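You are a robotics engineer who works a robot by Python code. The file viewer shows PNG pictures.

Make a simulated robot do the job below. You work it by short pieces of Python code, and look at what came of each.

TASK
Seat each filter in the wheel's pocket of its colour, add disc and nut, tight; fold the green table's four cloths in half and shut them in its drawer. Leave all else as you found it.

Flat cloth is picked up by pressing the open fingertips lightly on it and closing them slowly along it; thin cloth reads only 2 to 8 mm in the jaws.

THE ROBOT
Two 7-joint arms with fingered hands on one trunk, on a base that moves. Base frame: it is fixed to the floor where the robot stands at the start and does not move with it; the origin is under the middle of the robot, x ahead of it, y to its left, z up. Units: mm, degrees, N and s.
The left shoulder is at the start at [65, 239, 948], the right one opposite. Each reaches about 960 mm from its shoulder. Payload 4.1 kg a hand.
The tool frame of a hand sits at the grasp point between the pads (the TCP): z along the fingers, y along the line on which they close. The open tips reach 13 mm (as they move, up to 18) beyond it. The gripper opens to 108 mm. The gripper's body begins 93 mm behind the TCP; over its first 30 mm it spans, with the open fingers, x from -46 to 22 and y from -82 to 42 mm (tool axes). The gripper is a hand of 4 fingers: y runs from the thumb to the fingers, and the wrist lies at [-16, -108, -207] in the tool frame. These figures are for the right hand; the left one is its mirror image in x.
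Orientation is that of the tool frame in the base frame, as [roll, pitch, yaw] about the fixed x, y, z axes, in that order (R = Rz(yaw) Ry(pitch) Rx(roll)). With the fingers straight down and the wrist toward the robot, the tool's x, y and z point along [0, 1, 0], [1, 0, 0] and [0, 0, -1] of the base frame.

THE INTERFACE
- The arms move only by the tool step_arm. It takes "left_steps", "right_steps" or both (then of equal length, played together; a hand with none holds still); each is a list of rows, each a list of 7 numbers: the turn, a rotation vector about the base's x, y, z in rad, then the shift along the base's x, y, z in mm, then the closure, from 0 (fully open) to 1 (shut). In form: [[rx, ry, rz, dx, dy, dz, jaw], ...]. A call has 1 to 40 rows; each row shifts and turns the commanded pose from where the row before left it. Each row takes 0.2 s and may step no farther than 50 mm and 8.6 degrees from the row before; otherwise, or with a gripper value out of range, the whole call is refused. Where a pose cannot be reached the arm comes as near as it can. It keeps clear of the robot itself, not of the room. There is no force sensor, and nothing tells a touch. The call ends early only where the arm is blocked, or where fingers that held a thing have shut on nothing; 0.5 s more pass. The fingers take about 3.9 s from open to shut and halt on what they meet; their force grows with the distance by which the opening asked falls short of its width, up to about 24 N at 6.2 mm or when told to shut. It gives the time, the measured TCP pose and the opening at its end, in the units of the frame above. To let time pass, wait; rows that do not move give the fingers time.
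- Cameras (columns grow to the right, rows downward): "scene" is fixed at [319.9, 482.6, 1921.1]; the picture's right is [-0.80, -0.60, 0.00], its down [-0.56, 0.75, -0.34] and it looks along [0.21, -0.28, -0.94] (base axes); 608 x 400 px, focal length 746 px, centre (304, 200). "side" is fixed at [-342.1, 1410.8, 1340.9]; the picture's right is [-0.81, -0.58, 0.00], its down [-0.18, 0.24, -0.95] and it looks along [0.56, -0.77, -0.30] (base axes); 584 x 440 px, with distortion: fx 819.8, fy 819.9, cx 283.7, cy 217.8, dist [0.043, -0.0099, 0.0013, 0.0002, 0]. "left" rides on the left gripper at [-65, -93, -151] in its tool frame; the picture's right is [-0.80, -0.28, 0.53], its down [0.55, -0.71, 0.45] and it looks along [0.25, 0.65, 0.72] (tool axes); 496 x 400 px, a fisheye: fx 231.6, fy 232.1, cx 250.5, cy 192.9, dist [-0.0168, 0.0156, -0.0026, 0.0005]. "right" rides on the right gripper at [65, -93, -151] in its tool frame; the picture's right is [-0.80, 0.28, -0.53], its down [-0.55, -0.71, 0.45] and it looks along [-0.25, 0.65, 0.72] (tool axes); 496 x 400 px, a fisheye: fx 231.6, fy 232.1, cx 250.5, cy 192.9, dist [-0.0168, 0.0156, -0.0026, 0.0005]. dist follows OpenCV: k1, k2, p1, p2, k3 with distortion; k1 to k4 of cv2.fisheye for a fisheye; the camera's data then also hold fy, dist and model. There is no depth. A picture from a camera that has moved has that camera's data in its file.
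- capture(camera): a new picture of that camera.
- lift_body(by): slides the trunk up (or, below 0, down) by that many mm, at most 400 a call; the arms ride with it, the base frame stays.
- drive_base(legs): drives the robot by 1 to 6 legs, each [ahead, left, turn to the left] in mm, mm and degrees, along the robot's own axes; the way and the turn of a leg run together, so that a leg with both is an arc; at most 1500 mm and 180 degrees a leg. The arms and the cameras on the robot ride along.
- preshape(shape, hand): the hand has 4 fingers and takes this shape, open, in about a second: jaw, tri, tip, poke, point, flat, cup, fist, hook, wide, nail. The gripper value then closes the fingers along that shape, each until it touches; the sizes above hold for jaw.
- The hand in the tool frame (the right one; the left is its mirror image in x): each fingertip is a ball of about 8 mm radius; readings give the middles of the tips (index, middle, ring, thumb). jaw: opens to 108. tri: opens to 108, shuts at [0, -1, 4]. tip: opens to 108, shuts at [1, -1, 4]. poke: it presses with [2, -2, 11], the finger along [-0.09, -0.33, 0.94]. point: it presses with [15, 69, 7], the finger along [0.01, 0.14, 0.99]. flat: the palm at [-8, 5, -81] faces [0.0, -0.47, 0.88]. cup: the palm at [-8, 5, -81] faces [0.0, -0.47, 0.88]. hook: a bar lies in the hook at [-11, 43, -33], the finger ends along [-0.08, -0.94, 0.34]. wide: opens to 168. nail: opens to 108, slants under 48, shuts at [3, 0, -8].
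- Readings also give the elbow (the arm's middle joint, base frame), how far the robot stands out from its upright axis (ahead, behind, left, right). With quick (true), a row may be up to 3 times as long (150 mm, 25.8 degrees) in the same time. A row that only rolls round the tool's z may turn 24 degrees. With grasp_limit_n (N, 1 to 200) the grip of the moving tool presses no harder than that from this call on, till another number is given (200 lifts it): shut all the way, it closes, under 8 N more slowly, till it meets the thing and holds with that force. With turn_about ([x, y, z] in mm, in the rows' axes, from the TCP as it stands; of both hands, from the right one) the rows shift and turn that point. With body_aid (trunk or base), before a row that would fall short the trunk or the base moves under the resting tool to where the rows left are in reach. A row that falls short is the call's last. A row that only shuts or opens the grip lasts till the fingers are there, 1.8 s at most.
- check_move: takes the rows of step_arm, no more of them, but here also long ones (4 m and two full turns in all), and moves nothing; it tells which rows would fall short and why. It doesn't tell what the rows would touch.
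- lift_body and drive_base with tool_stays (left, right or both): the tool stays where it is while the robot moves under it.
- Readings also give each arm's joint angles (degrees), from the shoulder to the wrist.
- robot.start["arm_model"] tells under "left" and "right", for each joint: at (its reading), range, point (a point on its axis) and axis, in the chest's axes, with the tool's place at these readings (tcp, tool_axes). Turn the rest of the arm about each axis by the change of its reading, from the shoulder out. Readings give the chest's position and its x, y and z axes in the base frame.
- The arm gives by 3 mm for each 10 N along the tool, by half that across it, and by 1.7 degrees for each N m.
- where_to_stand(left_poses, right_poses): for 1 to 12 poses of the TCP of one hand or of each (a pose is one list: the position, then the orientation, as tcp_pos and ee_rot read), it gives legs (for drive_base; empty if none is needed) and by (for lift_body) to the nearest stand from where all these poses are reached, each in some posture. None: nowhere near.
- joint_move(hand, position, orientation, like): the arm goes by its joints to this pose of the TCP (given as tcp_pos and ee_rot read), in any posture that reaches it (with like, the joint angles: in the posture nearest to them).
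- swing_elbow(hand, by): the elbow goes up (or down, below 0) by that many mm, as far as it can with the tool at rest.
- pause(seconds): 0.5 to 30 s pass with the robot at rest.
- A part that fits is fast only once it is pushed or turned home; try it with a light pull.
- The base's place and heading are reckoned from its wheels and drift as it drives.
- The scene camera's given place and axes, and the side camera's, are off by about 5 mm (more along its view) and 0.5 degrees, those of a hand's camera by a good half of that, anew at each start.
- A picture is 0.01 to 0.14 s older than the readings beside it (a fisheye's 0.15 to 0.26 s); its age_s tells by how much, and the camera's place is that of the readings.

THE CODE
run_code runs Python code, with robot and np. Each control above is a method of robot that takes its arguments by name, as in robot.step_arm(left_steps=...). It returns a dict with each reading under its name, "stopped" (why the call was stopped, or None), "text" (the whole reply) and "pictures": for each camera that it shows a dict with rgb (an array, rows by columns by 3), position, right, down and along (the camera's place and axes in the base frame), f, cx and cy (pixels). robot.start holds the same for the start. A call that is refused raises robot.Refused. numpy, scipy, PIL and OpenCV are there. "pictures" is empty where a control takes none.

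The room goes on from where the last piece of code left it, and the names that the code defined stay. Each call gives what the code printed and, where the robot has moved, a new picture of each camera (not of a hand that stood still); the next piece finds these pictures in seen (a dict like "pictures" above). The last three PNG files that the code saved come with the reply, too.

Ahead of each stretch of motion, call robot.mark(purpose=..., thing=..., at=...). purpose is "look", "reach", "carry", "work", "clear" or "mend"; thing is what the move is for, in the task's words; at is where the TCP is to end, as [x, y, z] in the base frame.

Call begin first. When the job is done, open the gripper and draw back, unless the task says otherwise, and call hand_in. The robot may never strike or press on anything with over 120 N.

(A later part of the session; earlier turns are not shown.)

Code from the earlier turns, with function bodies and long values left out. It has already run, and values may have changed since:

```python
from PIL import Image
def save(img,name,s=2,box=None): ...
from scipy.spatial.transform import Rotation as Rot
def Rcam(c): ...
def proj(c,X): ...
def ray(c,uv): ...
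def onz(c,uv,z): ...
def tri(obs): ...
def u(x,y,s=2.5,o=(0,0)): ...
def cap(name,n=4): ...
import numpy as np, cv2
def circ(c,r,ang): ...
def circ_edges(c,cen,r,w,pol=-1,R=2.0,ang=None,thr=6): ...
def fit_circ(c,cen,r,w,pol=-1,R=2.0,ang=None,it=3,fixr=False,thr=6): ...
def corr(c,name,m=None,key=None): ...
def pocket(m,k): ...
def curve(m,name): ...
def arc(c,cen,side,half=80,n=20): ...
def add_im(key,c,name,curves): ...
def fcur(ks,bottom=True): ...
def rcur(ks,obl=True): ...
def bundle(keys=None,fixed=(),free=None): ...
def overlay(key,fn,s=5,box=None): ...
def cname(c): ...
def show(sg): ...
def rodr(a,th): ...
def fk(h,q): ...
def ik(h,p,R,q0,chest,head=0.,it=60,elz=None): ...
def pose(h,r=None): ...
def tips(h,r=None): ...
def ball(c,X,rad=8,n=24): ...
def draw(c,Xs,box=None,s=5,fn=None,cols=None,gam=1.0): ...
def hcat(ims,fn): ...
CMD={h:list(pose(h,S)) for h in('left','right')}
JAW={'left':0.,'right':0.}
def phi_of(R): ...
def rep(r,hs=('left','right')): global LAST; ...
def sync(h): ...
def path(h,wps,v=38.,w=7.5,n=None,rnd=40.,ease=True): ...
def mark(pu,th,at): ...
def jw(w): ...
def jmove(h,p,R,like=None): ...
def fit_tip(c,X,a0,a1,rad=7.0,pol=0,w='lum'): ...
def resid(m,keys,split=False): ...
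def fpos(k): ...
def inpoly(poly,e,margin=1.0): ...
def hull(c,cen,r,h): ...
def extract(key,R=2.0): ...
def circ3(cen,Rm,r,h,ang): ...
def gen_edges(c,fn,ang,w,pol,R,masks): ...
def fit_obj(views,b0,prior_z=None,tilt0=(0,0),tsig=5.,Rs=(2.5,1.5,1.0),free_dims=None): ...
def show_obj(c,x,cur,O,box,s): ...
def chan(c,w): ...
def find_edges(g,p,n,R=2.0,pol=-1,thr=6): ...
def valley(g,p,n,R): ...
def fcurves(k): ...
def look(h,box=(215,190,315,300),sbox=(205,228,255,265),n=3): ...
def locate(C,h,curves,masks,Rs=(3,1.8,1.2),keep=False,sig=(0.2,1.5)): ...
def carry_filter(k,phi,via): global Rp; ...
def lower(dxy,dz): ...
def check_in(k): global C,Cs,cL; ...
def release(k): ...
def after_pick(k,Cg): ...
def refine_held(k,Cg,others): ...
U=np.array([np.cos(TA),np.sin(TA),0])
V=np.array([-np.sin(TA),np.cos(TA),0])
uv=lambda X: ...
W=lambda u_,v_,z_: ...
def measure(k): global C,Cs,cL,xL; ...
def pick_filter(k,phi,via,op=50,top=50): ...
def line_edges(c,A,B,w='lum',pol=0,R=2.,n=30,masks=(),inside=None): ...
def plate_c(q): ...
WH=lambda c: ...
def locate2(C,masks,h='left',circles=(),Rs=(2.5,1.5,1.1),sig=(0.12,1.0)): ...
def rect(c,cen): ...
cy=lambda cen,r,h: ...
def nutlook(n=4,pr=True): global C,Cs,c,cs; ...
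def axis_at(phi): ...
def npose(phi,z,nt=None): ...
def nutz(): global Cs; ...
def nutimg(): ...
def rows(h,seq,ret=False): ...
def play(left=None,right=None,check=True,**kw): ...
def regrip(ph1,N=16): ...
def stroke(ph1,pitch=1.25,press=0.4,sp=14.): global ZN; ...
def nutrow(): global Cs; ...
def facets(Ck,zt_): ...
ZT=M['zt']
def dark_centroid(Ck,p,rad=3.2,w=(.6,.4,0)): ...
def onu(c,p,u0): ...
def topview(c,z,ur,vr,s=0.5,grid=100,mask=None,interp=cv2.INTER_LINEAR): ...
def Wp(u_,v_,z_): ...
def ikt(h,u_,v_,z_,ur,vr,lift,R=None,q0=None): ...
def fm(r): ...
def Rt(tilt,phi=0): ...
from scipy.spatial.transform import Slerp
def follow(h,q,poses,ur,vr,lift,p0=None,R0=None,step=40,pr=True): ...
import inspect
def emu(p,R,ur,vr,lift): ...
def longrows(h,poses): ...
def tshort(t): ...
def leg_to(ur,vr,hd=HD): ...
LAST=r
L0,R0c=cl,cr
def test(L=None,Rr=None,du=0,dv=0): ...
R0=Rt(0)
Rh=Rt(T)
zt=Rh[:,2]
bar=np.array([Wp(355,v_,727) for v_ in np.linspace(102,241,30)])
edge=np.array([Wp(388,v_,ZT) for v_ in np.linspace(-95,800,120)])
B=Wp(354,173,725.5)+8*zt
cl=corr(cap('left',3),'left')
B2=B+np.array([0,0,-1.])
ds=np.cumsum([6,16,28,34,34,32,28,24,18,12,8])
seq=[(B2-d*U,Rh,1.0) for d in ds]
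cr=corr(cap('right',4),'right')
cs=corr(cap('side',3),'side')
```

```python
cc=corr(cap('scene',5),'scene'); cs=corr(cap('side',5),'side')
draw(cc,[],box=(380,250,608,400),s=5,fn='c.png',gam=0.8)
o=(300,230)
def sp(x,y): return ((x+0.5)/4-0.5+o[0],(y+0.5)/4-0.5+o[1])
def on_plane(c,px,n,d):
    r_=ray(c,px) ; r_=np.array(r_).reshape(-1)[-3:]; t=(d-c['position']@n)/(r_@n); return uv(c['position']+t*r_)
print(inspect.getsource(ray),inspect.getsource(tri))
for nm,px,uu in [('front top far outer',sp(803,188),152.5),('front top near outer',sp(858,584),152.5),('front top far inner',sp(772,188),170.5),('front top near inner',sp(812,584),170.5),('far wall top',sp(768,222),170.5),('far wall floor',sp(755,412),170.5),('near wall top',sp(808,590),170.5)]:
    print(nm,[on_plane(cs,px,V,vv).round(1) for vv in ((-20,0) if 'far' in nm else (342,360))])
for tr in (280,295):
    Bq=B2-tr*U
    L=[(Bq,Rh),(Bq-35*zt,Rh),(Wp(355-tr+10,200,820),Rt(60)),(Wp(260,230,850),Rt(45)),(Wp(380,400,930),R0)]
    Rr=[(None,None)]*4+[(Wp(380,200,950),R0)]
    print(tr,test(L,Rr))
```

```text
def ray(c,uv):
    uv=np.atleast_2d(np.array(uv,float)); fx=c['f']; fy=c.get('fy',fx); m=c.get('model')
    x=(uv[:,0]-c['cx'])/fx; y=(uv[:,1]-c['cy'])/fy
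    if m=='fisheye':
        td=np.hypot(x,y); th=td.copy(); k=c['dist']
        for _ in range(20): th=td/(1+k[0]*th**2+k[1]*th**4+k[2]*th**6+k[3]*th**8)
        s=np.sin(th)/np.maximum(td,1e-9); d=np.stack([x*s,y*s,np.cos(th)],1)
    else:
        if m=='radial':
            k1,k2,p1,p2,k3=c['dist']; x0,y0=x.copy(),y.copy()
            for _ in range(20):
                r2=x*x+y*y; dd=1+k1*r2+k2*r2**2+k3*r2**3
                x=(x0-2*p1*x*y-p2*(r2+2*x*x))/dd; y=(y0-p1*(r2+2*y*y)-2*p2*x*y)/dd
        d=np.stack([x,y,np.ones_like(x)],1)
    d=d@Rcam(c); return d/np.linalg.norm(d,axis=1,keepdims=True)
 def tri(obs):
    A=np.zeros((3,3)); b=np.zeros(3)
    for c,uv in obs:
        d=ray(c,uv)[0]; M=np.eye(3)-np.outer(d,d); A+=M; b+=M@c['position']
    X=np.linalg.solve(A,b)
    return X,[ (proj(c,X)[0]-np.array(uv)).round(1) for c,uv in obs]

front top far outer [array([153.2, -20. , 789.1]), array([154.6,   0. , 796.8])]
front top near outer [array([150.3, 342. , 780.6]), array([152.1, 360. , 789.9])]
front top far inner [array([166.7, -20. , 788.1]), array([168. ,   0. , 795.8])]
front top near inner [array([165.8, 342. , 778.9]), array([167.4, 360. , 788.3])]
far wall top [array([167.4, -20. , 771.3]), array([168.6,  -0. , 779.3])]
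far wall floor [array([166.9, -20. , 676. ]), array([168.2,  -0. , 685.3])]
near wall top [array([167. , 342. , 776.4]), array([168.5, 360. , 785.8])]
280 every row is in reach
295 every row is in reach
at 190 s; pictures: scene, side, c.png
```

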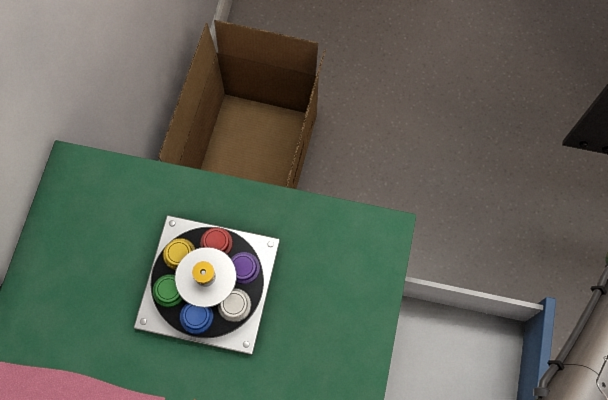

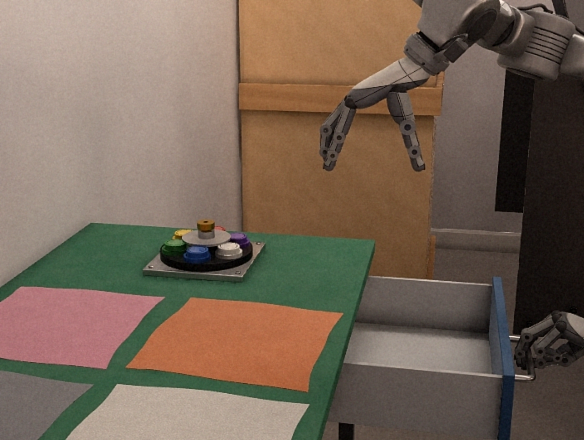

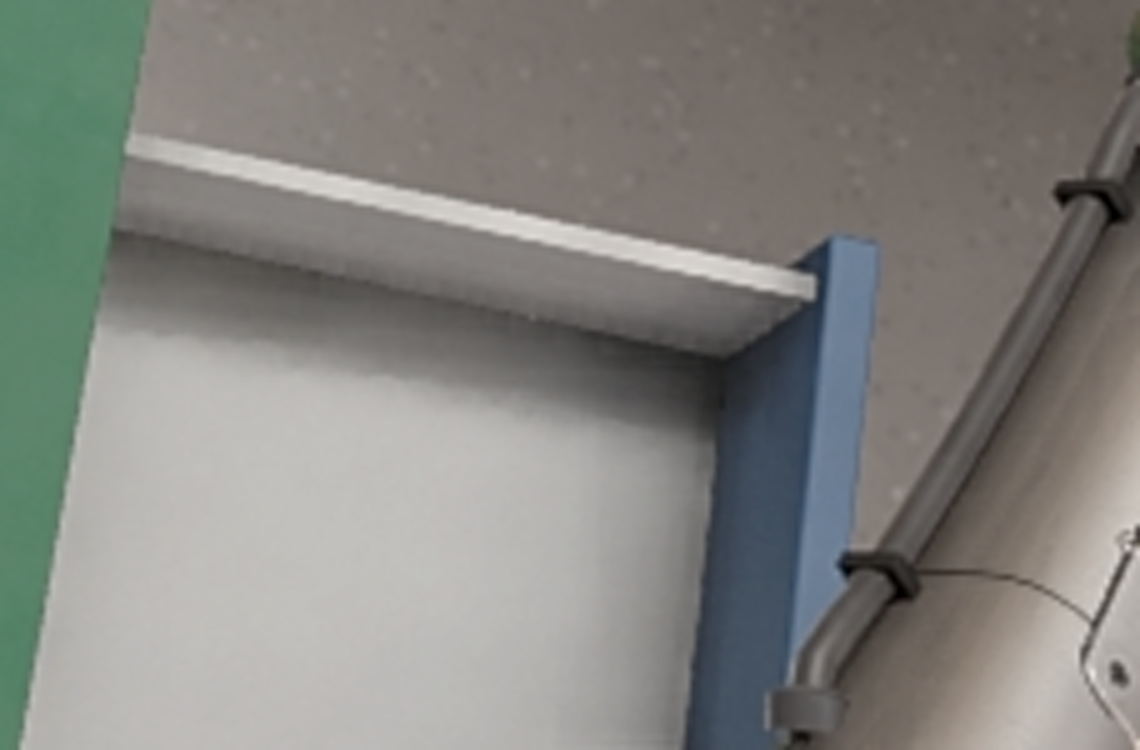

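```python
def cp(x,y): return ((x+0.5)/5-0.5+380,(y+0.5)/5-0.5+250)
for nm,a,b in [('floor corner',cp(726,359),sp(755,412)),('wall top inner',cp(813,301),sp(768,225)),('front top outer',cp(878,244),sp(803,188))]:
    X,e=tri([(cc,a),(cs,b)]); print(nm,uv(X).round(1),e)
mark('work','drawer',B2-290*U)
seq=[(B2-(240+d)*U,Rh,1.0) for d in np.cumsum([7,12,12,11,8])]
play(left=seq)
print(uv(np.array(LAST['left_elbow'])),uv(pose('left')[0]),uv(pose('left')[0]-CMD['left'][0]))
```

```text
floor corner [168.4   2.7 686.5] [array([0., 0.]), array([-0.,  0.])]
wall top inner [168.1   1.9 778.7] [array([-0.4, -0. ]), array([ 0.3, -0.1])]
front top outer [153.2 -17.2 790.3] [array([-0.1, -0. ]), array([ 0.1, -0. ])]
left t 191.6 p [ -6.1 184.9 717.7] err [-0.1 -1.7 -1.7] rerr [0.41 0.3  0.09] phi 23.4 w 2.4 el [-266.0, 436.0, 757.0] q [32.2, 1.3, -100.9, 95.5, -56.1, -110.1, 95.3]
[-66.53 506.39 757.  ] [ 69.34 171.51 717.7 ] [-0.78 -1.51 -1.7 ]
at 192 s; pictures: scene, left, side
```

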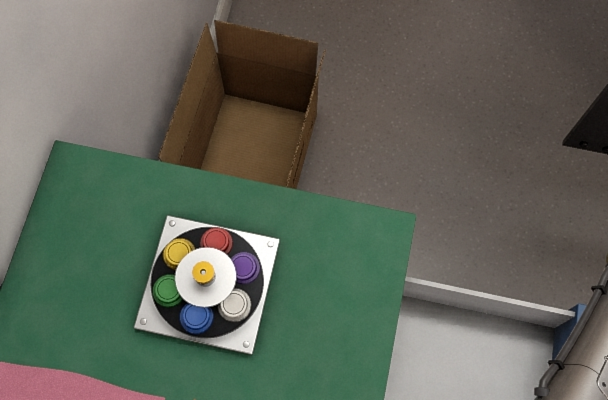

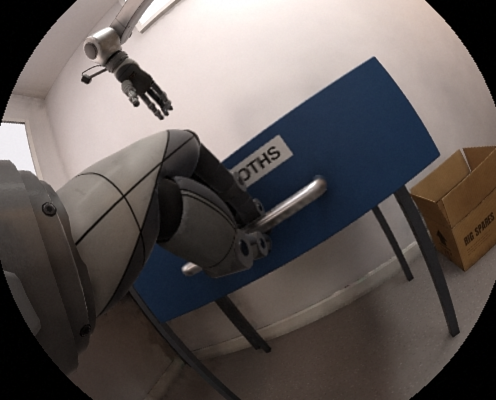

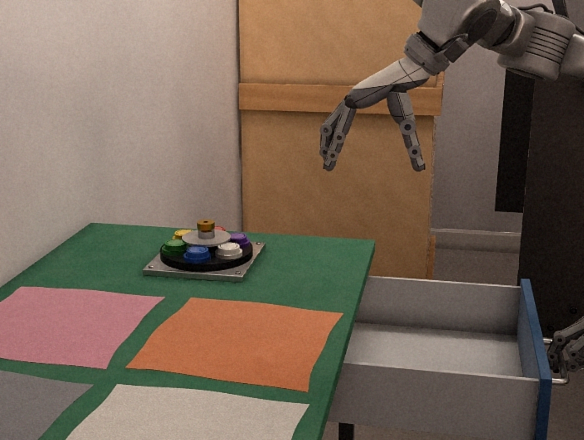

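```python
def seg(c,seed,ur,vr,z=ZT+2,s=2.,tol=None):
    """outline of the cloth that holds seed (u,v): returns contour in uv"""
    im=topview(c,z,ur,vr,s=s,grid=0).astype(np.float32); im=cv2.GaussianBlur(im,(0,0),1.5)
    i,j=int((ur[1]-seed[0])*s),int((vr[1]-seed[1])*s); col=im[i-10:i+10,j-10:j+10].reshape(-1,3).mean(0)
    g=im[...,1]-im[...,0]; gs=g/(im.sum(2)+30); grn=(gs>0.08)&(im[...,1]>im[...,2]); G=np.median(im[grn],0)
    d=col-G; t=((im-G)@d)/(d@d)
    ch=im/(im.sum(2,keepdims=True)+1e-3); cc_=col/col.sum(); cg=G/G.sum()
    m=((t>0.5)&(im.sum(2)>60)).astype(np.uint8); m=cv2.morphologyEx(m,cv2.MORPH_OPEN,np.ones((3,3),np.uint8))
    n,lab=cv2.connectedComponents(m); m=(lab==lab[i,j]).astype(np.uint8)
    cn=max(cv2.findContours(m,cv2.RETR_EXTERNAL,cv2.CHAIN_APPROX_NONE)[0],key=len)[:,0]
    return np.c_[ur[1]-cn[:,1]/s,vr[1]-cn[:,0]/s]
def corners(C):
    return np.array([C[np.argmax(C@np.array(d))] for d in ((-1,-1),(-1,1),(1,1),(1,-1))])  # near-right, near-left, far-left, far-right
cs=corr(cap('side',6),'side'); cr=corr(cap('right',6),'right'); SIDE0=cs; RIGHT0=cr
boxes={'orange':((395,682),(235,530),(537,383)),'pink':((680,965),(240,530),(820,385)),'white':((395,680),(525,810),(535,668)),'grey':((680,965),(525,808),(820,668))}
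OUT={}
for nm,cam,c in [('orange','side',cs),('orange','right',cr),('pink','right',cr),('white','right',cr),('grey','right',cr),('white','left',L0),('grey','left',L0)]:
    b=boxes[nm]; C=seg(c,b[2],b[0],b[1]); OUT[nm,cam]=C; K=corners(C); print(nm,cam,K.round(0).tolist(),K.mean(0).round(1))
im=np.zeros((1200,1300,3),np.uint8)
for (nm,cam),C in OUT.items():
    for a,b in C: im[int((980-a)*2),int((850-b)*2)]={'side':(255,255,255),'right':(255,80,80),'left':(80,255,80)}[cam]
Image.fromarray(cv2.dilate(im,np.ones((2,2),np.uint8))).save('o.png')
```

```text
orange side [[404.0, 273.0], [416.0, 518.0], [666.0, 500.0], [652.0, 258.0]] [534.5 387.4]
orange right [[402.0, 276.0], [414.0, 519.0], [662.0, 506.0], [650.0, 266.0]] [531.5 391.9]
pink right [[694.0, 269.0], [688.0, 514.0], [938.0, 516.0], [944.0, 274.0]] [816.1 393.5]
white right [[405.0, 551.0], [405.0, 796.0], [654.0, 796.0], [654.0, 550.0]] [529.2 673.1]
grey right [[684.0, 558.0], [696.0, 801.0], [938.0, 792.0], [932.0, 552.0]] [812.9 675.6]
white left [[412.0, 626.0], [406.0, 796.0], [654.0, 793.0], [651.0, 548.0]] [530.5 690.8]
grey left [[680.0, 558.0], [695.0, 798.0], [932.0, 790.0], [925.0, 546.0]] [808.2 673.2]
at 192 s; pictures: o.png
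```

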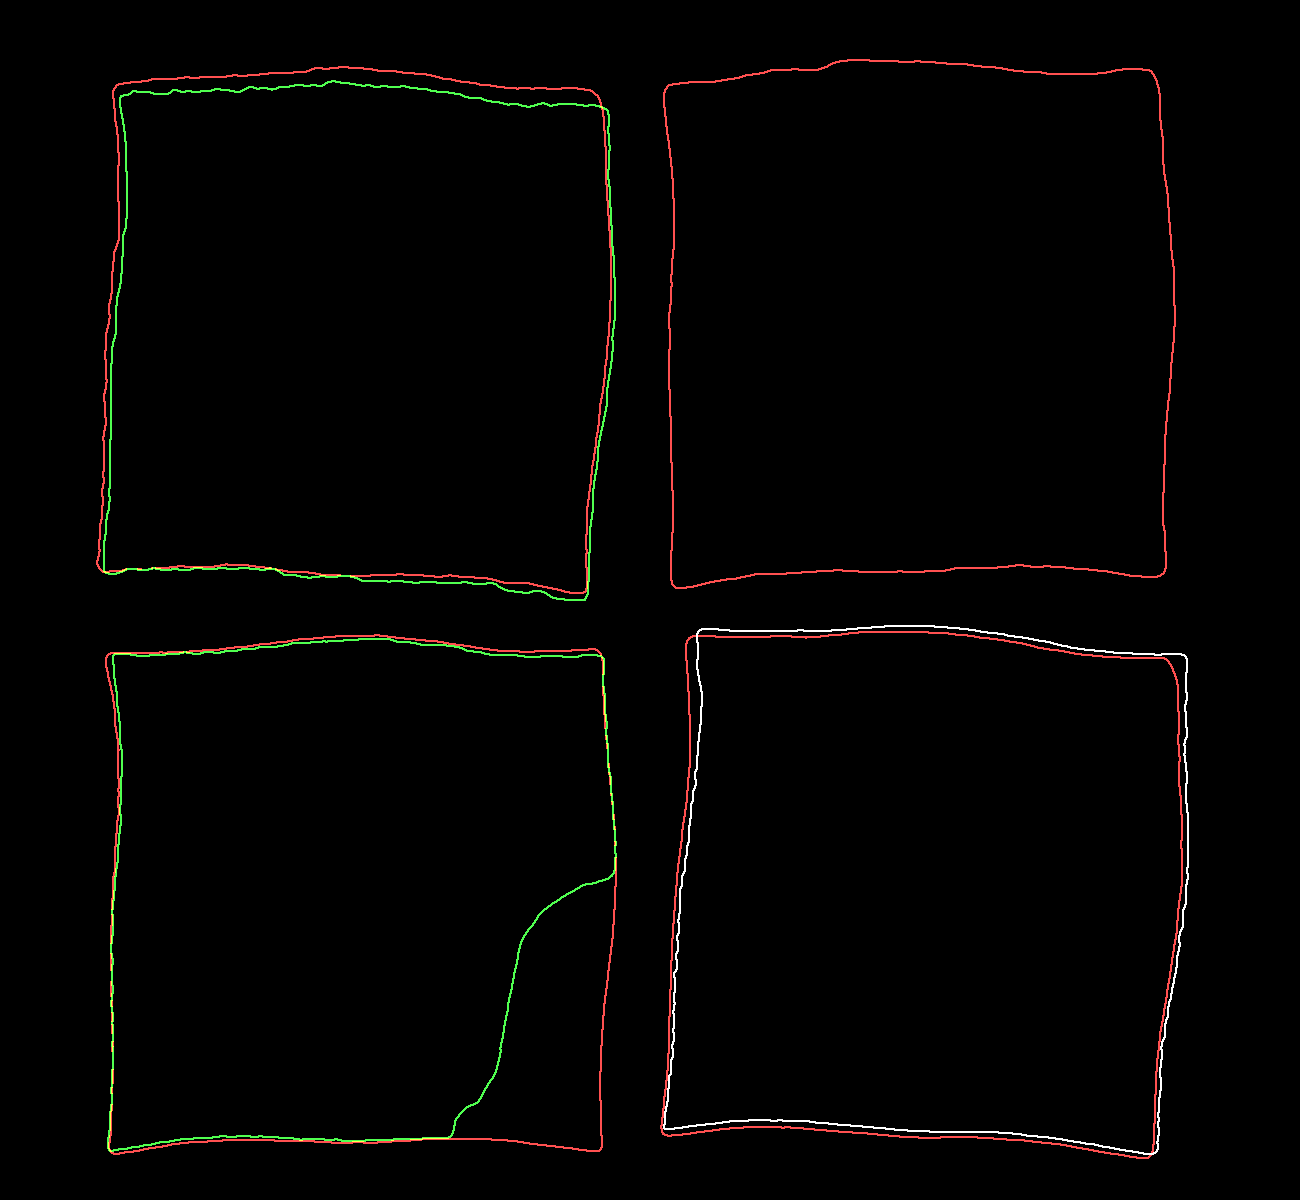

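```python
def midpts(C,half=95.):
    K=corners(C); a=(K[1]+K[2])/2-(K[0]+K[3])/2; b=(K[2]+K[3])/2-(K[0]+K[1])/2
    ph=(np.arctan2(-a[0],a[1])+np.arctan2(b[1],b[0]))/2; e1=np.array([np.cos(ph),np.sin(ph)]); e2=np.array([-np.sin(ph),np.cos(ph)])
    c0=K.mean(0); X=(C-c0)@e1; Y=(C-c0)@e2
    yc=(Y[(abs(X)<30)&(Y>0)].mean()+Y[(abs(X)<30)&(Y<0)].mean())/2; o=[]
    for s in (1,-1):
        k=abs(Y-yc-s*half)<15; n_,f_=X[k&(X<-90)].mean(),X[k&(X>90)].mean(); o.append(c0+e1*(n_+f_)/2+e2*(yc+s*half))
    return o[0],o[1],np.degrees(ph)
for k in OUT: print(k,[np.round(x,1) for x in midpts(OUT[k])])
PL,PR,ph=midpts(OUT['orange','right']); Rc=Rt(0,ph); ZH=ZT+70
Bq=CMD['left'][0].copy(); JAW['left']=jw(32)
sl=path('left',[(Bq-35*zt,Rh,None),(Wp(62,185,800),Rt(58),None),(Wp(95,200,842),Rt(62),None),(Wp(250,250,862),Rt(42),jw(40)),(Wp(400,450,915),Rt(10,ph),jw(48)),(Wp(*PL,ZH),Rc,None)],v=42,w=7.5,rnd=25)
sr=path('right',[(Wp(470,285,1000),Rt(0,ph/2),jw(70)),(Wp(*PR,ZH),Rc,jw(48))],n=12,rnd=50)
JAW['left']=1.0
sl=[(Bq,Rh,jw(32))]+sl; sr=[(CMD['right'][0],CMD['right'][1],JAW['right'])]*4+sr; sr+= [sr[-1]]*(len(sl)-len(sr))
print(len(sl)); print(robot.check_move(left_steps=rows('left',sl),right_steps=rows('right',sr))['text'])
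follow('left',np.array(LAST['left_joint angles']),[(p,R) for p,R,j in sl[1::2]],-334,304,140);
```

```text
('orange', 'side') [array([542.2, 478.4]), array([530.3, 288.8]), np.float64(-3.5)]
('orange', 'right') [array([539. , 481.5]), array([528. , 291.8]), np.float64(-2.8)]
('pink', 'right') [array([816.2, 484.7]), array([819.2, 294.7]), np.float64(1.1)]
('white', 'right') [array([531.3, 763.8]), array([531.2, 573.8]), np.float64(-0.0)]
('grey', 'right') [array([818.9, 766.5]), array([811.8, 576.6]), np.float64(-1.9)]
('white', 'left') [array([536.3, 777.2]), array([542.1, 586.2]), np.float64(-4.4)]
('grey', 'left') [array([815.1, 763.8]), array([805.7, 574.1]), np.float64(-2.5)]
20
every row is in reach
left fingertips at the last pose, as now bent (base frame): [[304.0, 655.0, 889.0], [296.0, 670.0, 891.0], [282.0, 682.0, 964.0], [290.0, 655.0, 892.0]]
right fingertips at the last pose, as now bent (base frame): [[415.0, 510.0, 891.0], [423.0, 493.0, 891.0], [429.0, 476.0, 895.0], [307.0, 451.0, 892.0]]
    [ 55. 173. 732.] q [  8.   0. -82.  97. -79. -86.  83.] worst 21 err 0.0 elb [-207.  511.  708.]
    [ 65. 186. 802.] q [  3.  -1. -76. 103. -89. -77.  77.] worst 22 err 0.0 elb [-232.  507.  706.]
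    [122. 209. 845.] q [  7.  -1. -68. 108. -82. -71.  69.] worst 22 err 0.0 elb [-206.  504.  709.]
    [198. 233. 855.] q [ 15.  -2. -58. 111. -62. -73.  58.] worst 21 err 0.0 elb [-151.  494.  722.]
    [266. 271. 868.] q [ 24.  -1. -48. 112. -42. -80.  49.] worst 21 err 0.0 elb [-87. 501. 746.]
    [313. 335. 884.] q [ 32.   5. -37. 115. -21. -88.  41.] worst 24 err 0.0 elb [-31. 535. 776.]
    [361. 399. 901.] q [ 41.  13. -27. 111.  -1. -94.  38.] worst 21 err 0.0 elb [ 21. 578. 822.]
    [416. 453. 912.] q [ 49.  22. -24. 100.  18. -94.  37.] worst 20 err 0.0 elb [ 63. 625. 884.]
    [494. 471. 900.] q [ 60.  27. -33.  78.  31. -82.  37.] worst 25 err 0.0 elb [100. 635. 958.]
    [539. 482. 892.] q [ 69.  26. -38.  59.  39. -74.  32.] worst 37 err 0.0 elb [ 122.  610. 1004.]
at 192 s; pictures: scene, side
```

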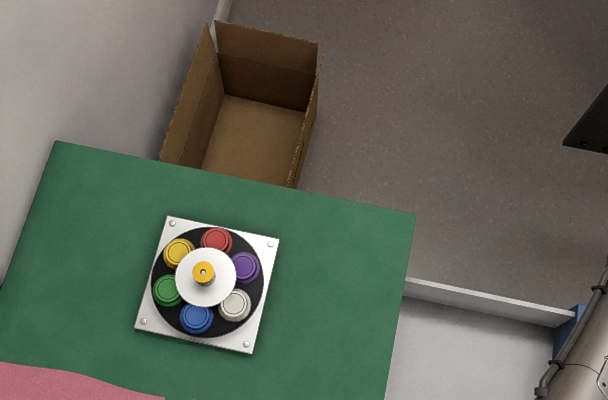

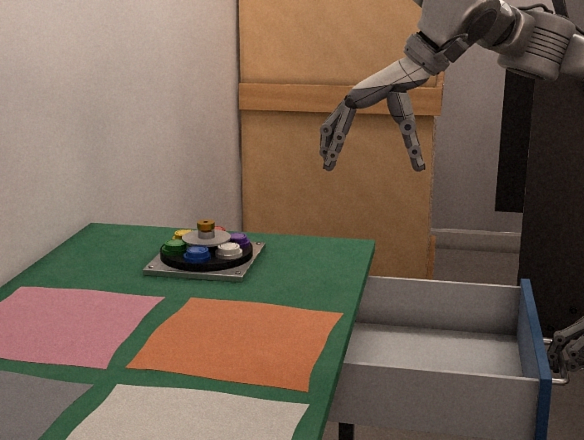

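```python
mark('clear','drawer handle',Wp(85,198,838))
JAW['left']=jw(32)
sl=[(Bq,Rh,jw(32))]+path('left',[(Bq-35*zt,Rh,None),(Wp(58,185,795),Rt(58),None),(Wp(85,198,838),Rt(62),None)],v=32,w=7.5,rnd=20)
play(left=sl)
assert not LAST['stopped']
mark('reach','orange cloth',Wp(*PL,ZT+12))
sl=path('left',[(Wp(250,250,864),Rt(42),jw(40)),(Wp(400,450,915),Rt(10,ph),jw(48)),(Wp(*PL,ZH),Rc,None)],v=42,w=7.5,rnd=40)
sr=path('right',[(Wp(470,285,1000),Rt(0,ph/2),jw(70)),(Wp(*PR,ZH),Rc,jw(48))],n=len(sl)-3,rnd=50)
play(left=sl,right=sr)
for h in ('left','right'): print(h,LAST[h+'_fingertips'],uv(np.array(LAST[h+'_elbow'])),uv(pose(h)[0]))
```

```text
left t 194.5 p [ -4.6 214.8 839.7] err [-2.1 -0.7  1.7] rerr [-0.1   0.16  0.19] phi 24.1 w 33.0 el [-320.0, 432.0, 732.0] q [22.2, 3.0, -85.1, 106.9, -78.4, -94.5, 75.5]
left t 198.7 p [295.3 658.8 893.2] err [-2.4  0.2  1. ] rerr [ 0.25  0.18 -0.03] phi 21.1 w 47.1 el [-132.0, 587.0, 983.0] q [66.7, 21.0, -26.8, 60.1, 29.8, -79.0, 26.8]
right t 198.7 p [361.8 479.8 894.2] err [-2.7 -0.9  2. ] rerr [-0.11 -0.04 -0.11] phi 21.0 w 48.0 el [97.0, 134.0, 1108.0] q [88.5, 20.1, -63.9, 34.9, -120.1, 64.3, -141.2]
left [[-8.9, 30.8, 4.5], [8.6, 30.3, 3.7], [26.7, -7.6, -59.7], [2.8, -32.0, 2.8]] [117.16 590.14 983.  ] [536.91 482.65 893.2 ]
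right [[8.2, 31.1, 4.9], [-10.0, 31.6, 3.9], [-26.2, 32.2, -0.3], [-3.3, -32.0, 2.9]] [ 142.98   83.2  1108.  ] [525.18 292.05 894.2 ]
at 199 s; pictures: scene, right, left, side
```

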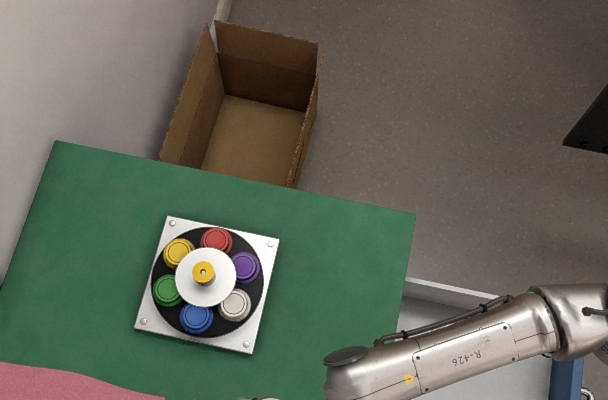

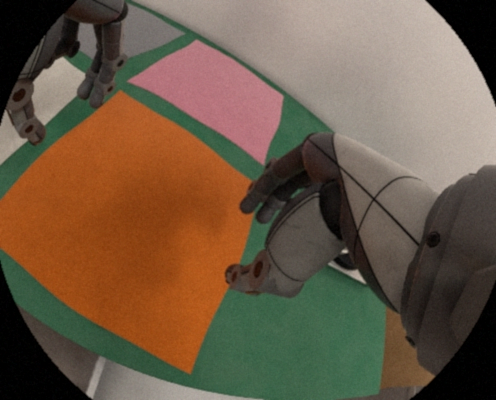

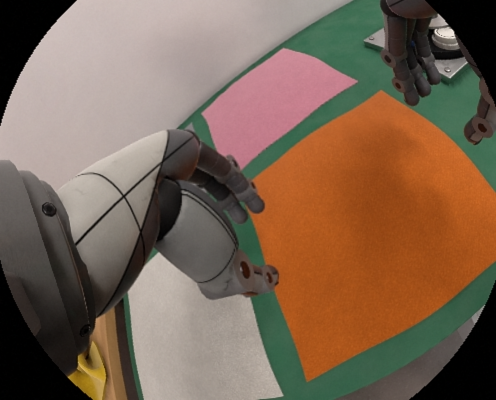

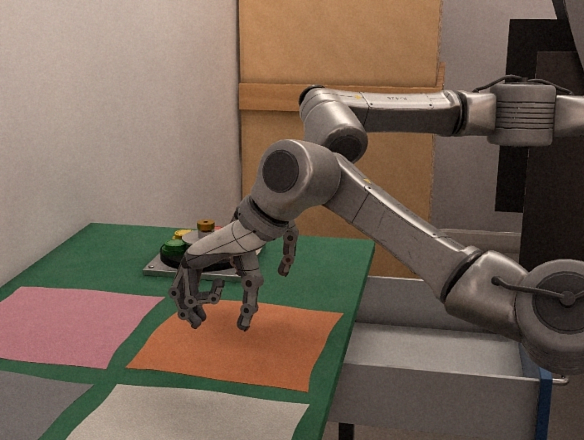

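```python
cl=corr(cap('left',5),'left'); cr=corr(cap('right',5),'right'); HL,HR=cl,cr
b=boxes['orange']
def show(outs,fn,u1=980,v1=850,H=1200,W=1300):
    im=np.zeros((H,W,3),np.uint8)
    for C,col in outs:
        for a,b_ in C:
            i,j=int((u1-a)*2),int((v1-b_)*2)
            if 0<=i<H and 0<=j<W: im[i,j]=col
    Image.fromarray(cv2.dilate(im,np.ones((2,2),np.uint8))).save(fn)
from scipy.spatial import cKDTree
from scipy.optimize import least_squares
def edges_along(c,C,z=ZT+2,step=12,w=14):
    """subpixel cloth/green edge points near outline C (uv), only where one side is green table"""
    C=C[::step]; T_=np.roll(C,-2,0)-np.roll(C,2,0); N=np.c_[T_[:,1],-T_[:,0]]; N/=np.linalg.norm(N,axis=1)[:,None]
    if ((C-C.mean(0))*N).sum()<0: N=-N
    K=corners(C); out=[]; img=c.get('f32',c['rgb']).astype(np.float32); s=np.arange(-w,w+.01,0.5)
    for p,n in zip(C,N):
        if np.linalg.norm(K-p,axis=1).min()<14: continue
        P=p+np.outer(s,n); X=np.outer(P[:,0],U)+np.outer(P[:,1],V); X[:,2]=z; q=proj(c,X).astype(np.float32)
        if q.min()<1 or q[:,0].max()>img.shape[1]-2 or q[:,1].max()>img.shape[0]-2: continue
        pr=cv2.remap(img,q[None,:,0],q[None,:,1],cv2.INTER_LINEAR)[0]; a,g=pr[:6].mean(0),pr[-6:].mean(0)
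        if not(g[1]>g[0]*1.25 and g[1]>g[2]*1.05) or np.linalg.norm(a-g)<25 or a[1]>a[0]*1.15: continue
        t=((pr-g)@(a-g))/((a-g)@(a-g)); res=np.linalg.norm(pr-g-np.outer(t,a-g),axis=1).max()
        if res>0.25*np.linalg.norm(a-g) or t.max()>1.3 or t.min()<-0.3: continue
        out.append(p+n*(s[0]+np.clip(t,0,1).sum()*0.5-0.25))
    return np.array(out)
def register(E,C,scale=False):
    """move outline C onto edge points E"""
    Cs=np.c_[np.convolve(np.r_[C[-8:,0],C[:,0],C[:8,0]],np.ones(17)/17,'valid'),np.convolve(np.r_[C[-8:,1],C[:,1],C[:8,1]],np.ones(17)/17,'valid')]
    T_=np.roll(Cs,-6,0)-np.roll(Cs,6,0); N=np.c_[T_[:,1],-T_[:,0]]; N/=np.linalg.norm(N,axis=1)[:,None]; tr=cKDTree(Cs); c0=C.mean(0)
    def Rm(x): a=np.radians(x[2]); return np.array([[np.cos(a),-np.sin(a)],[np.sin(a),np.cos(a)]])*(1+(x[3]/100 if scale else 0))
    def f(x):
        P=(E-c0-x[:2])@np.linalg.inv(Rm(x)).T+c0; i=tr.query(P)[1]; return ((P-Cs[i])*N[i]).sum(1)
    s=least_squares(f,np.zeros(4),loss='soft_l1',f_scale=0.7,diff_step=1e-2,x_scale=1)
    x=np.zeros(4)
    for it in range(15):
        r0=f(x); J=np.array([(f(x+d*0.2)-r0)/0.2 for d in np.eye(4)]).T; wv=1/np.sqrt(1+(r0/1.0)**2) if it>3 else np.ones(len(r0))
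        x=x-np.linalg.lstsq(J*wv[:,None],r0*wv,rcond=1e-6)[0]
    return (C-c0)@Rm(x).T+c0+x[:2],x,np.median(abs(f(x)))
REF={'orange':OUT['orange','side']}
El=edges_along(cl,OUT['orange','right']); Er=edges_along(cr,OUT['orange','right']); Es=edges_along(SIDE0,OUT['orange','side'])
for nm,E in (('left',El),('right',Er),('side',Es)):
    C,x,e=register(E,REF['orange'],True); print(nm,len(E),x.round(2),round(e,2),[np.round(t,1) for t in midpts(C)])
show([(REF['orange'],(255,255,255)),(El,(0,255,0)),(Er,(255,60,60))],'o.png',700,560,650,650)
```

```text
left 110 [-1.67  2.44  0.17 -0.36] 0.19 [array([540.3, 480.9]), array([528.8, 291.2]), np.float64(-3.3)]
right 111 [-2.85  2.01  0.4  -0.69] 0.2 [array([538.7, 480.5]), array([528.1, 290.8]), np.float64(-3.1)]
side 124 [0.01 0.3  0.01 0.22] 0.17 [array([542.2, 478.7]), array([530.3, 289.1]), np.float64(-3.4)]
at 199 s; pictures: o.png
```

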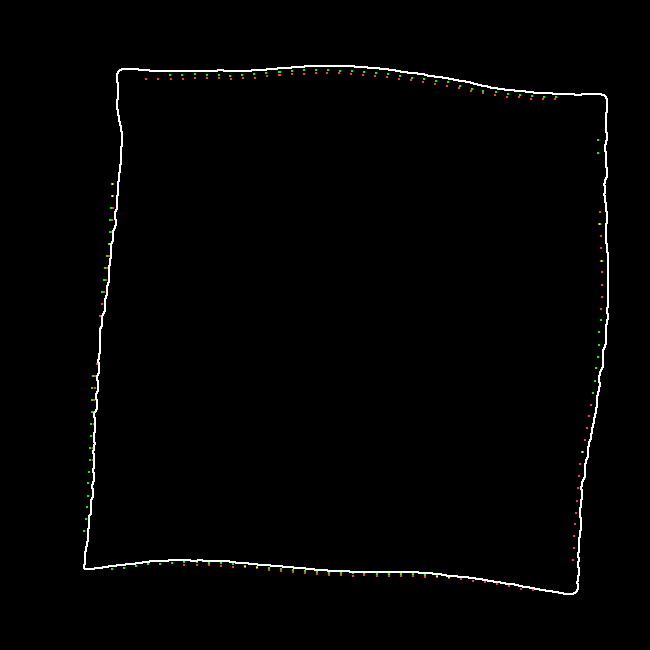

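```python
def err(h): return pose(h)[0]-CMD[h][0]
def Rc_(ph,tilt=1.3): return Rot.from_euler('z',ph,degrees=True).as_matrix()@Rt(tilt)
E0={h:err(h) for h in ('left','right')}
Rc=Rc_(-3.2); TG={'left':Wp(540.6,481,833.2),'right':Wp(529,291,833.2)}
def descend(TG,Rc,E0,fr=(0.2,0.55,0.82,0.95,1)):
    sq={}
    for h in TG:
        p0,R0_=CMD[h]; p1=TG[h]-E0[h]; sl_=Slerp([0,1],Rot.from_matrix([R0_,Rc]))
        sq[h]=[]
        for f in fr:
            g=min(1,f*1.25); p=p0+(p1-p0)*np.array([g,g,f]); sq[h].append((p,sl_(g).as_matrix(),JAW[h]))
    return sq
sq=descend(TG,Rc,E0); play(left=sq['left'],right=sq['right'])
for h in ('left','right'): print(h,LAST[h+'_fingertips'],uv(pose(h)[0]),(err(h)-E0[h]).round(1),tips(h)[:,2].round(1))
cl=corr(cap('left',3),'left'); cr=corr(cap('right',3),'right'); cs=corr(cap('side',4),'side')
hcat([draw(cl,[],box=(170,150,330,320),s=4,gam=0.7),draw(cr,[],box=(170,150,330,320),s=4,gam=0.7)],'h.png')
draw(cs,[tips('left'),tips('right')],box=(120,260,360,400),s=5,fn='s.png',gam=0.7,cols=[(255,0,0)]*2);
```

```text
left t 200.8 p [298.8 658.3 833.2] err [-2.9 -0.3  1. ] rerr [0.22 0.32 0.07] phi 20.8 w 46.6 el [-141.0, 581.0, 952.0] q [62.3, 19.4, -28.0, 58.4, 27.2, -72.1, 27.1]
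right t 200.8 p [365.7 480.7 834.1] err [-2.7 -0.6  2.9] rerr [ 0.1   0.24 -0.3 ] phi 20.4 w 47.1 el [94.0, 138.0, 1077.0] q [84.6, 18.1, -66.0, 33.2, -122.3, 58.5, -138.8]
left [[-8.9, 30.8, 4.5], [8.6, 30.3, 3.7], [26.7, -7.6, -59.7], [2.8, -30.9, 2.8]] [539.91 480.77 833.2 ] [-0.5 -0.5  0. ] [829.2 830.1 892.9 829.8]
right [[8.2, 31.1, 4.9], [-10.0, 31.6, 3.9], [-26.2, 32.2, -0.3], [-3.3, -32.0, 2.9]] [529.11 291.3  834.1 ] [0.  0.3 0.9] [829.8 830.8 834.9 830.6]
at 201 s; pictures: scene, right, left, side, h.png, s.png
```

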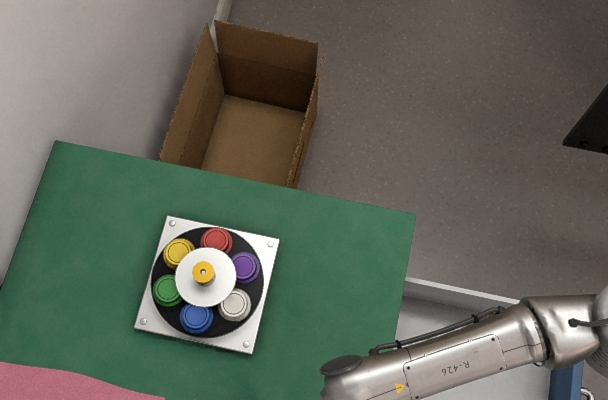

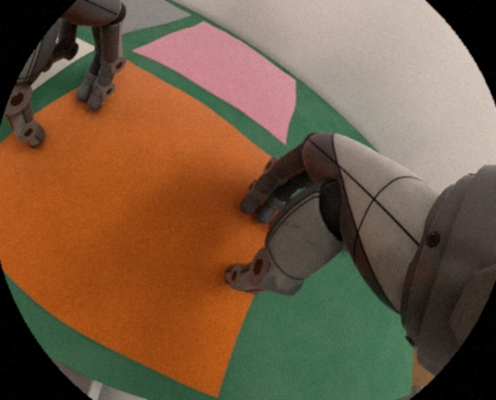

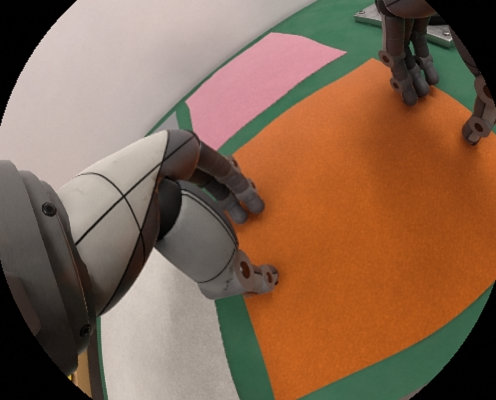

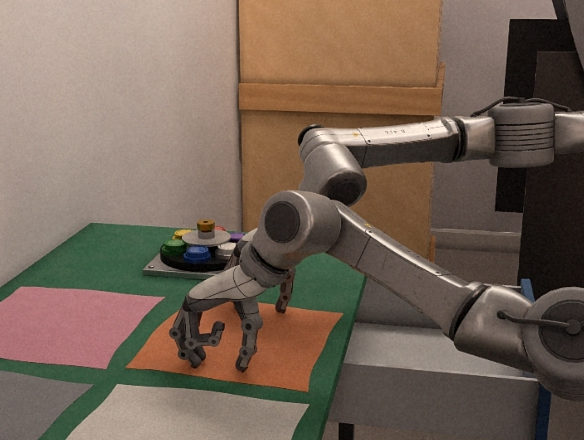

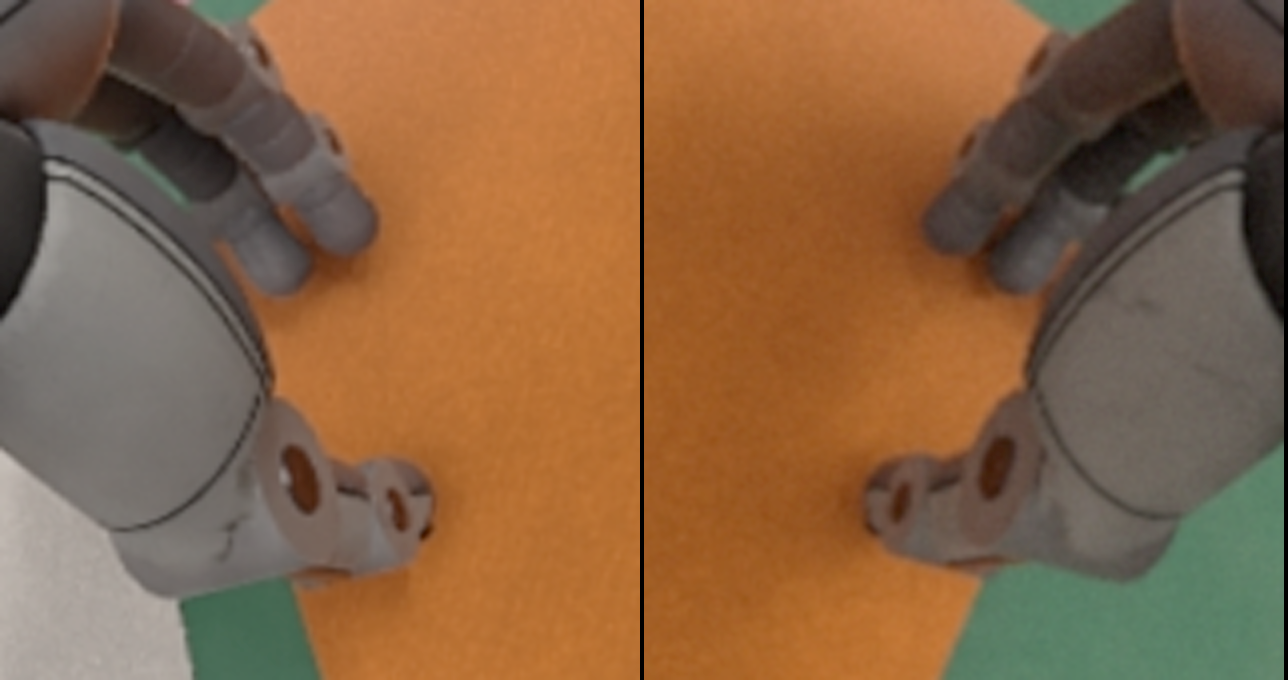

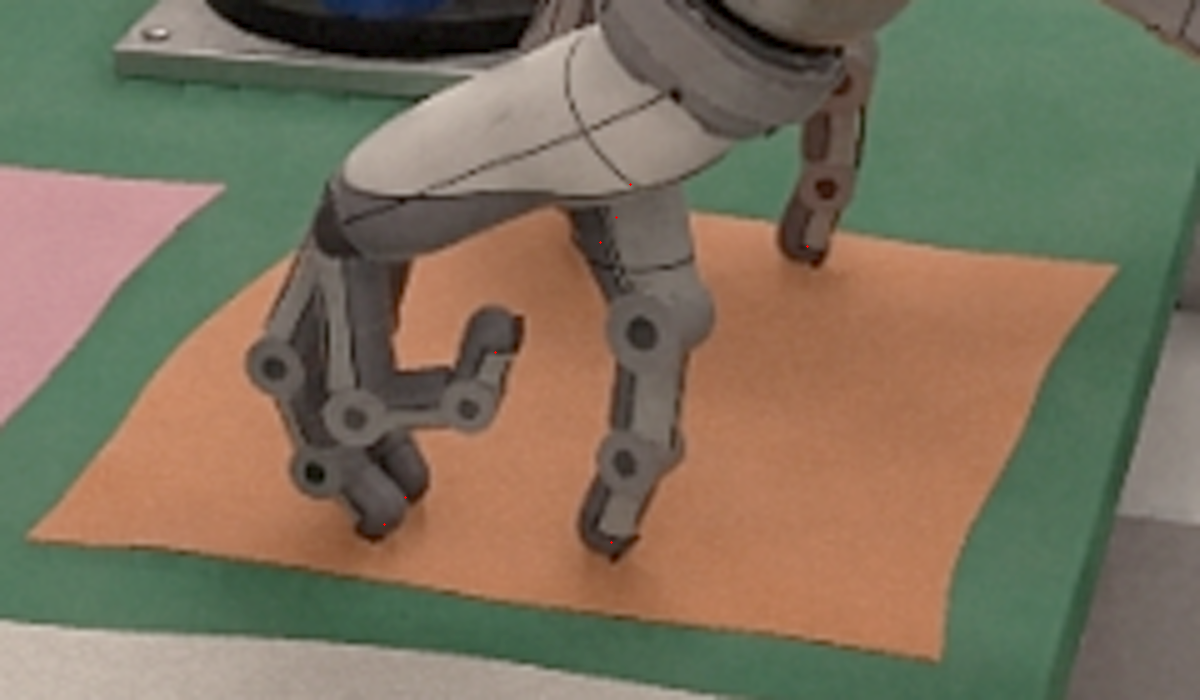

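```python
mark('work','orange cloth',TG['left'])
def nudge(d,jaw=None):
    return {h:[(CMD[h][0]+np.array(v,float),CMD[h][1],JAW[h] if jaw is None else jaw)] for h,v in d.items()}
play(**nudge({'left':[0,0,-2.2],'right':[0,0,-1.0]}),check=False)
for h in ('left','right'): print(h,LAST[h+'_fingertips'],uv(pose(h)[0]),(err(h)-E0[h]).round(1),tips(h)[:,2].round(1))
```

```text
left t 201.5 p [299.7 658.3 833.4] err [-2.  -0.3  3.4] rerr [ 0.19  0.41 -0.03] phi 20.7 w 46.6 el [-140.0, 579.0, 953.0] q [62.6, 19.3, -28.0, 57.6, 27.3, -71.9, 26.9]
right t 201.5 p [365.2 480.5 833.9] err [-3.2 -0.8  3.7] rerr [ 0.1   0.24 -0.3 ] phi 20.4 w 47.3 el [93.0, 138.0, 1077.0] q [84.6, 18.0, -66.0, 33.1, -122.2, 58.5, -138.8]
left [[-8.9, 30.8, 4.5], [8.6, 30.3, 3.7], [26.7, -7.6, -59.7], [3.8, -32.5, 3.0]] [540.73 480.41 833.4 ] [ 0.4 -0.5  2.4] [829.4 830.3 893.1 829.9]
right [[8.2, 31.1, 4.9], [-10.0, 31.6, 3.9], [-26.2, 32.2, -0.3], [-3.2, -30.6, 3.4]] [528.57 291.32 833.9 ] [-0.5  0.1  1.7] [829.6 830.6 834.7 829.9]
at 202 s; pictures: scene, side
```

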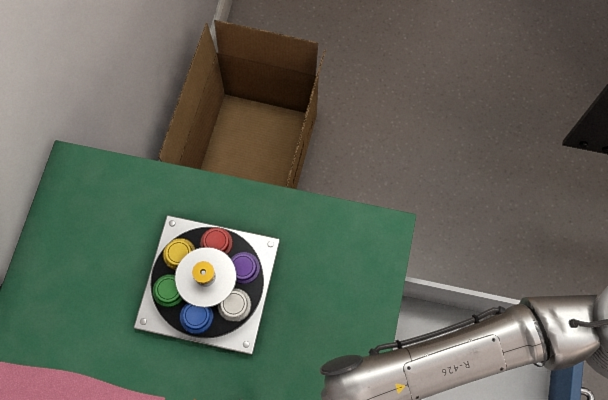

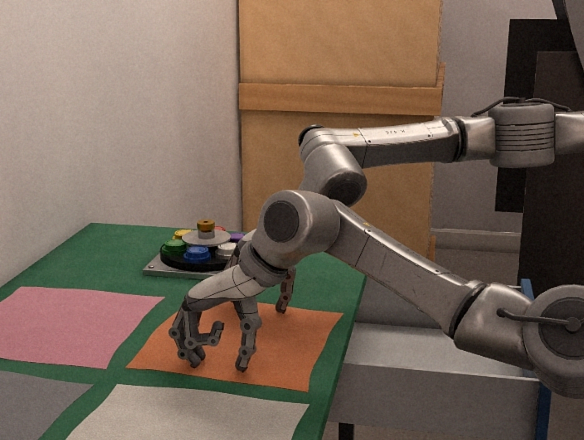

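```python
def closing(h,ws=(43,39,35,31,27,23,19,15,11,6,0)): return [(CMD[h][0].copy(),CMD[h][1],jw(w)) for w in ws]
play(left=closing('left'),right=closing('right'),check=False)
def look(box=(120,260,360,400),sc=5):
    global cl,cr,cs
    for h in ('left','right'): print(h,LAST[h+'_fingertips'],uv(pose(h)[0]).round(1),(err(h)-E0[h]).round(1),'elb',uv(np.array(LAST[h+'_elbow'])).round())
    cl=corr(cap('left',3),'left'); cr=corr(cap('right',3),'right'); cs=corr(cap('side',4),'side')
    hcat([draw(cl,[],box=(150,30,496,400),s=2,gam=0.7),draw(cr,[],box=(0,30,346,400),s=2,gam=0.7)],'h.png')
    draw(cs,[],box=box,s=sc,fn='s.png',gam=0.7)
look()
```

```text
STOPPED stopped in row 4 (left hand): the held thing left the tool; the commanded pose is now the measured one
left t 204.1 p [300.2 659.  833.2] err [-1.5  0.4  3.2] rerr [ 0.22  0.32 -0.03] phi 20.7 w 33.4 el [-140.0, 580.0, 953.0] q [62.5, 19.4, -28.0, 57.9, 27.2, -71.9, 26.9]
right t 204.1 p [365.6 481.  834.2] err [-2.8 -0.3  4. ] rerr [ 0.1   0.24 -0.3 ] phi 20.4 w 29.9 el [94.0, 138.0, 1077.0] q [84.6, 18.1, -66.0, 33.3, -122.3, 58.6, -138.7]
left [[-10.0, 25.1, 4.7], [8.7, 22.8, 3.5], [26.7, -7.6, -59.7], [2.3, -25.7, 3.0]] [541.5 480.8 833.2] [0.9 0.2 2.2] elb [107. 587. 953.]
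right [[9.0, 22.6, 4.0], [-9.8, 22.7, 4.0], [-27.1, 22.9, 0.0], [-1.3, -23.8, 3.3]] [529.1 291.6 834.2] [-0.1  0.6  2. ] elb [ 142.   88. 1077.]
at 204 s; pictures: scene, right, left, side, h.png, s.png
```

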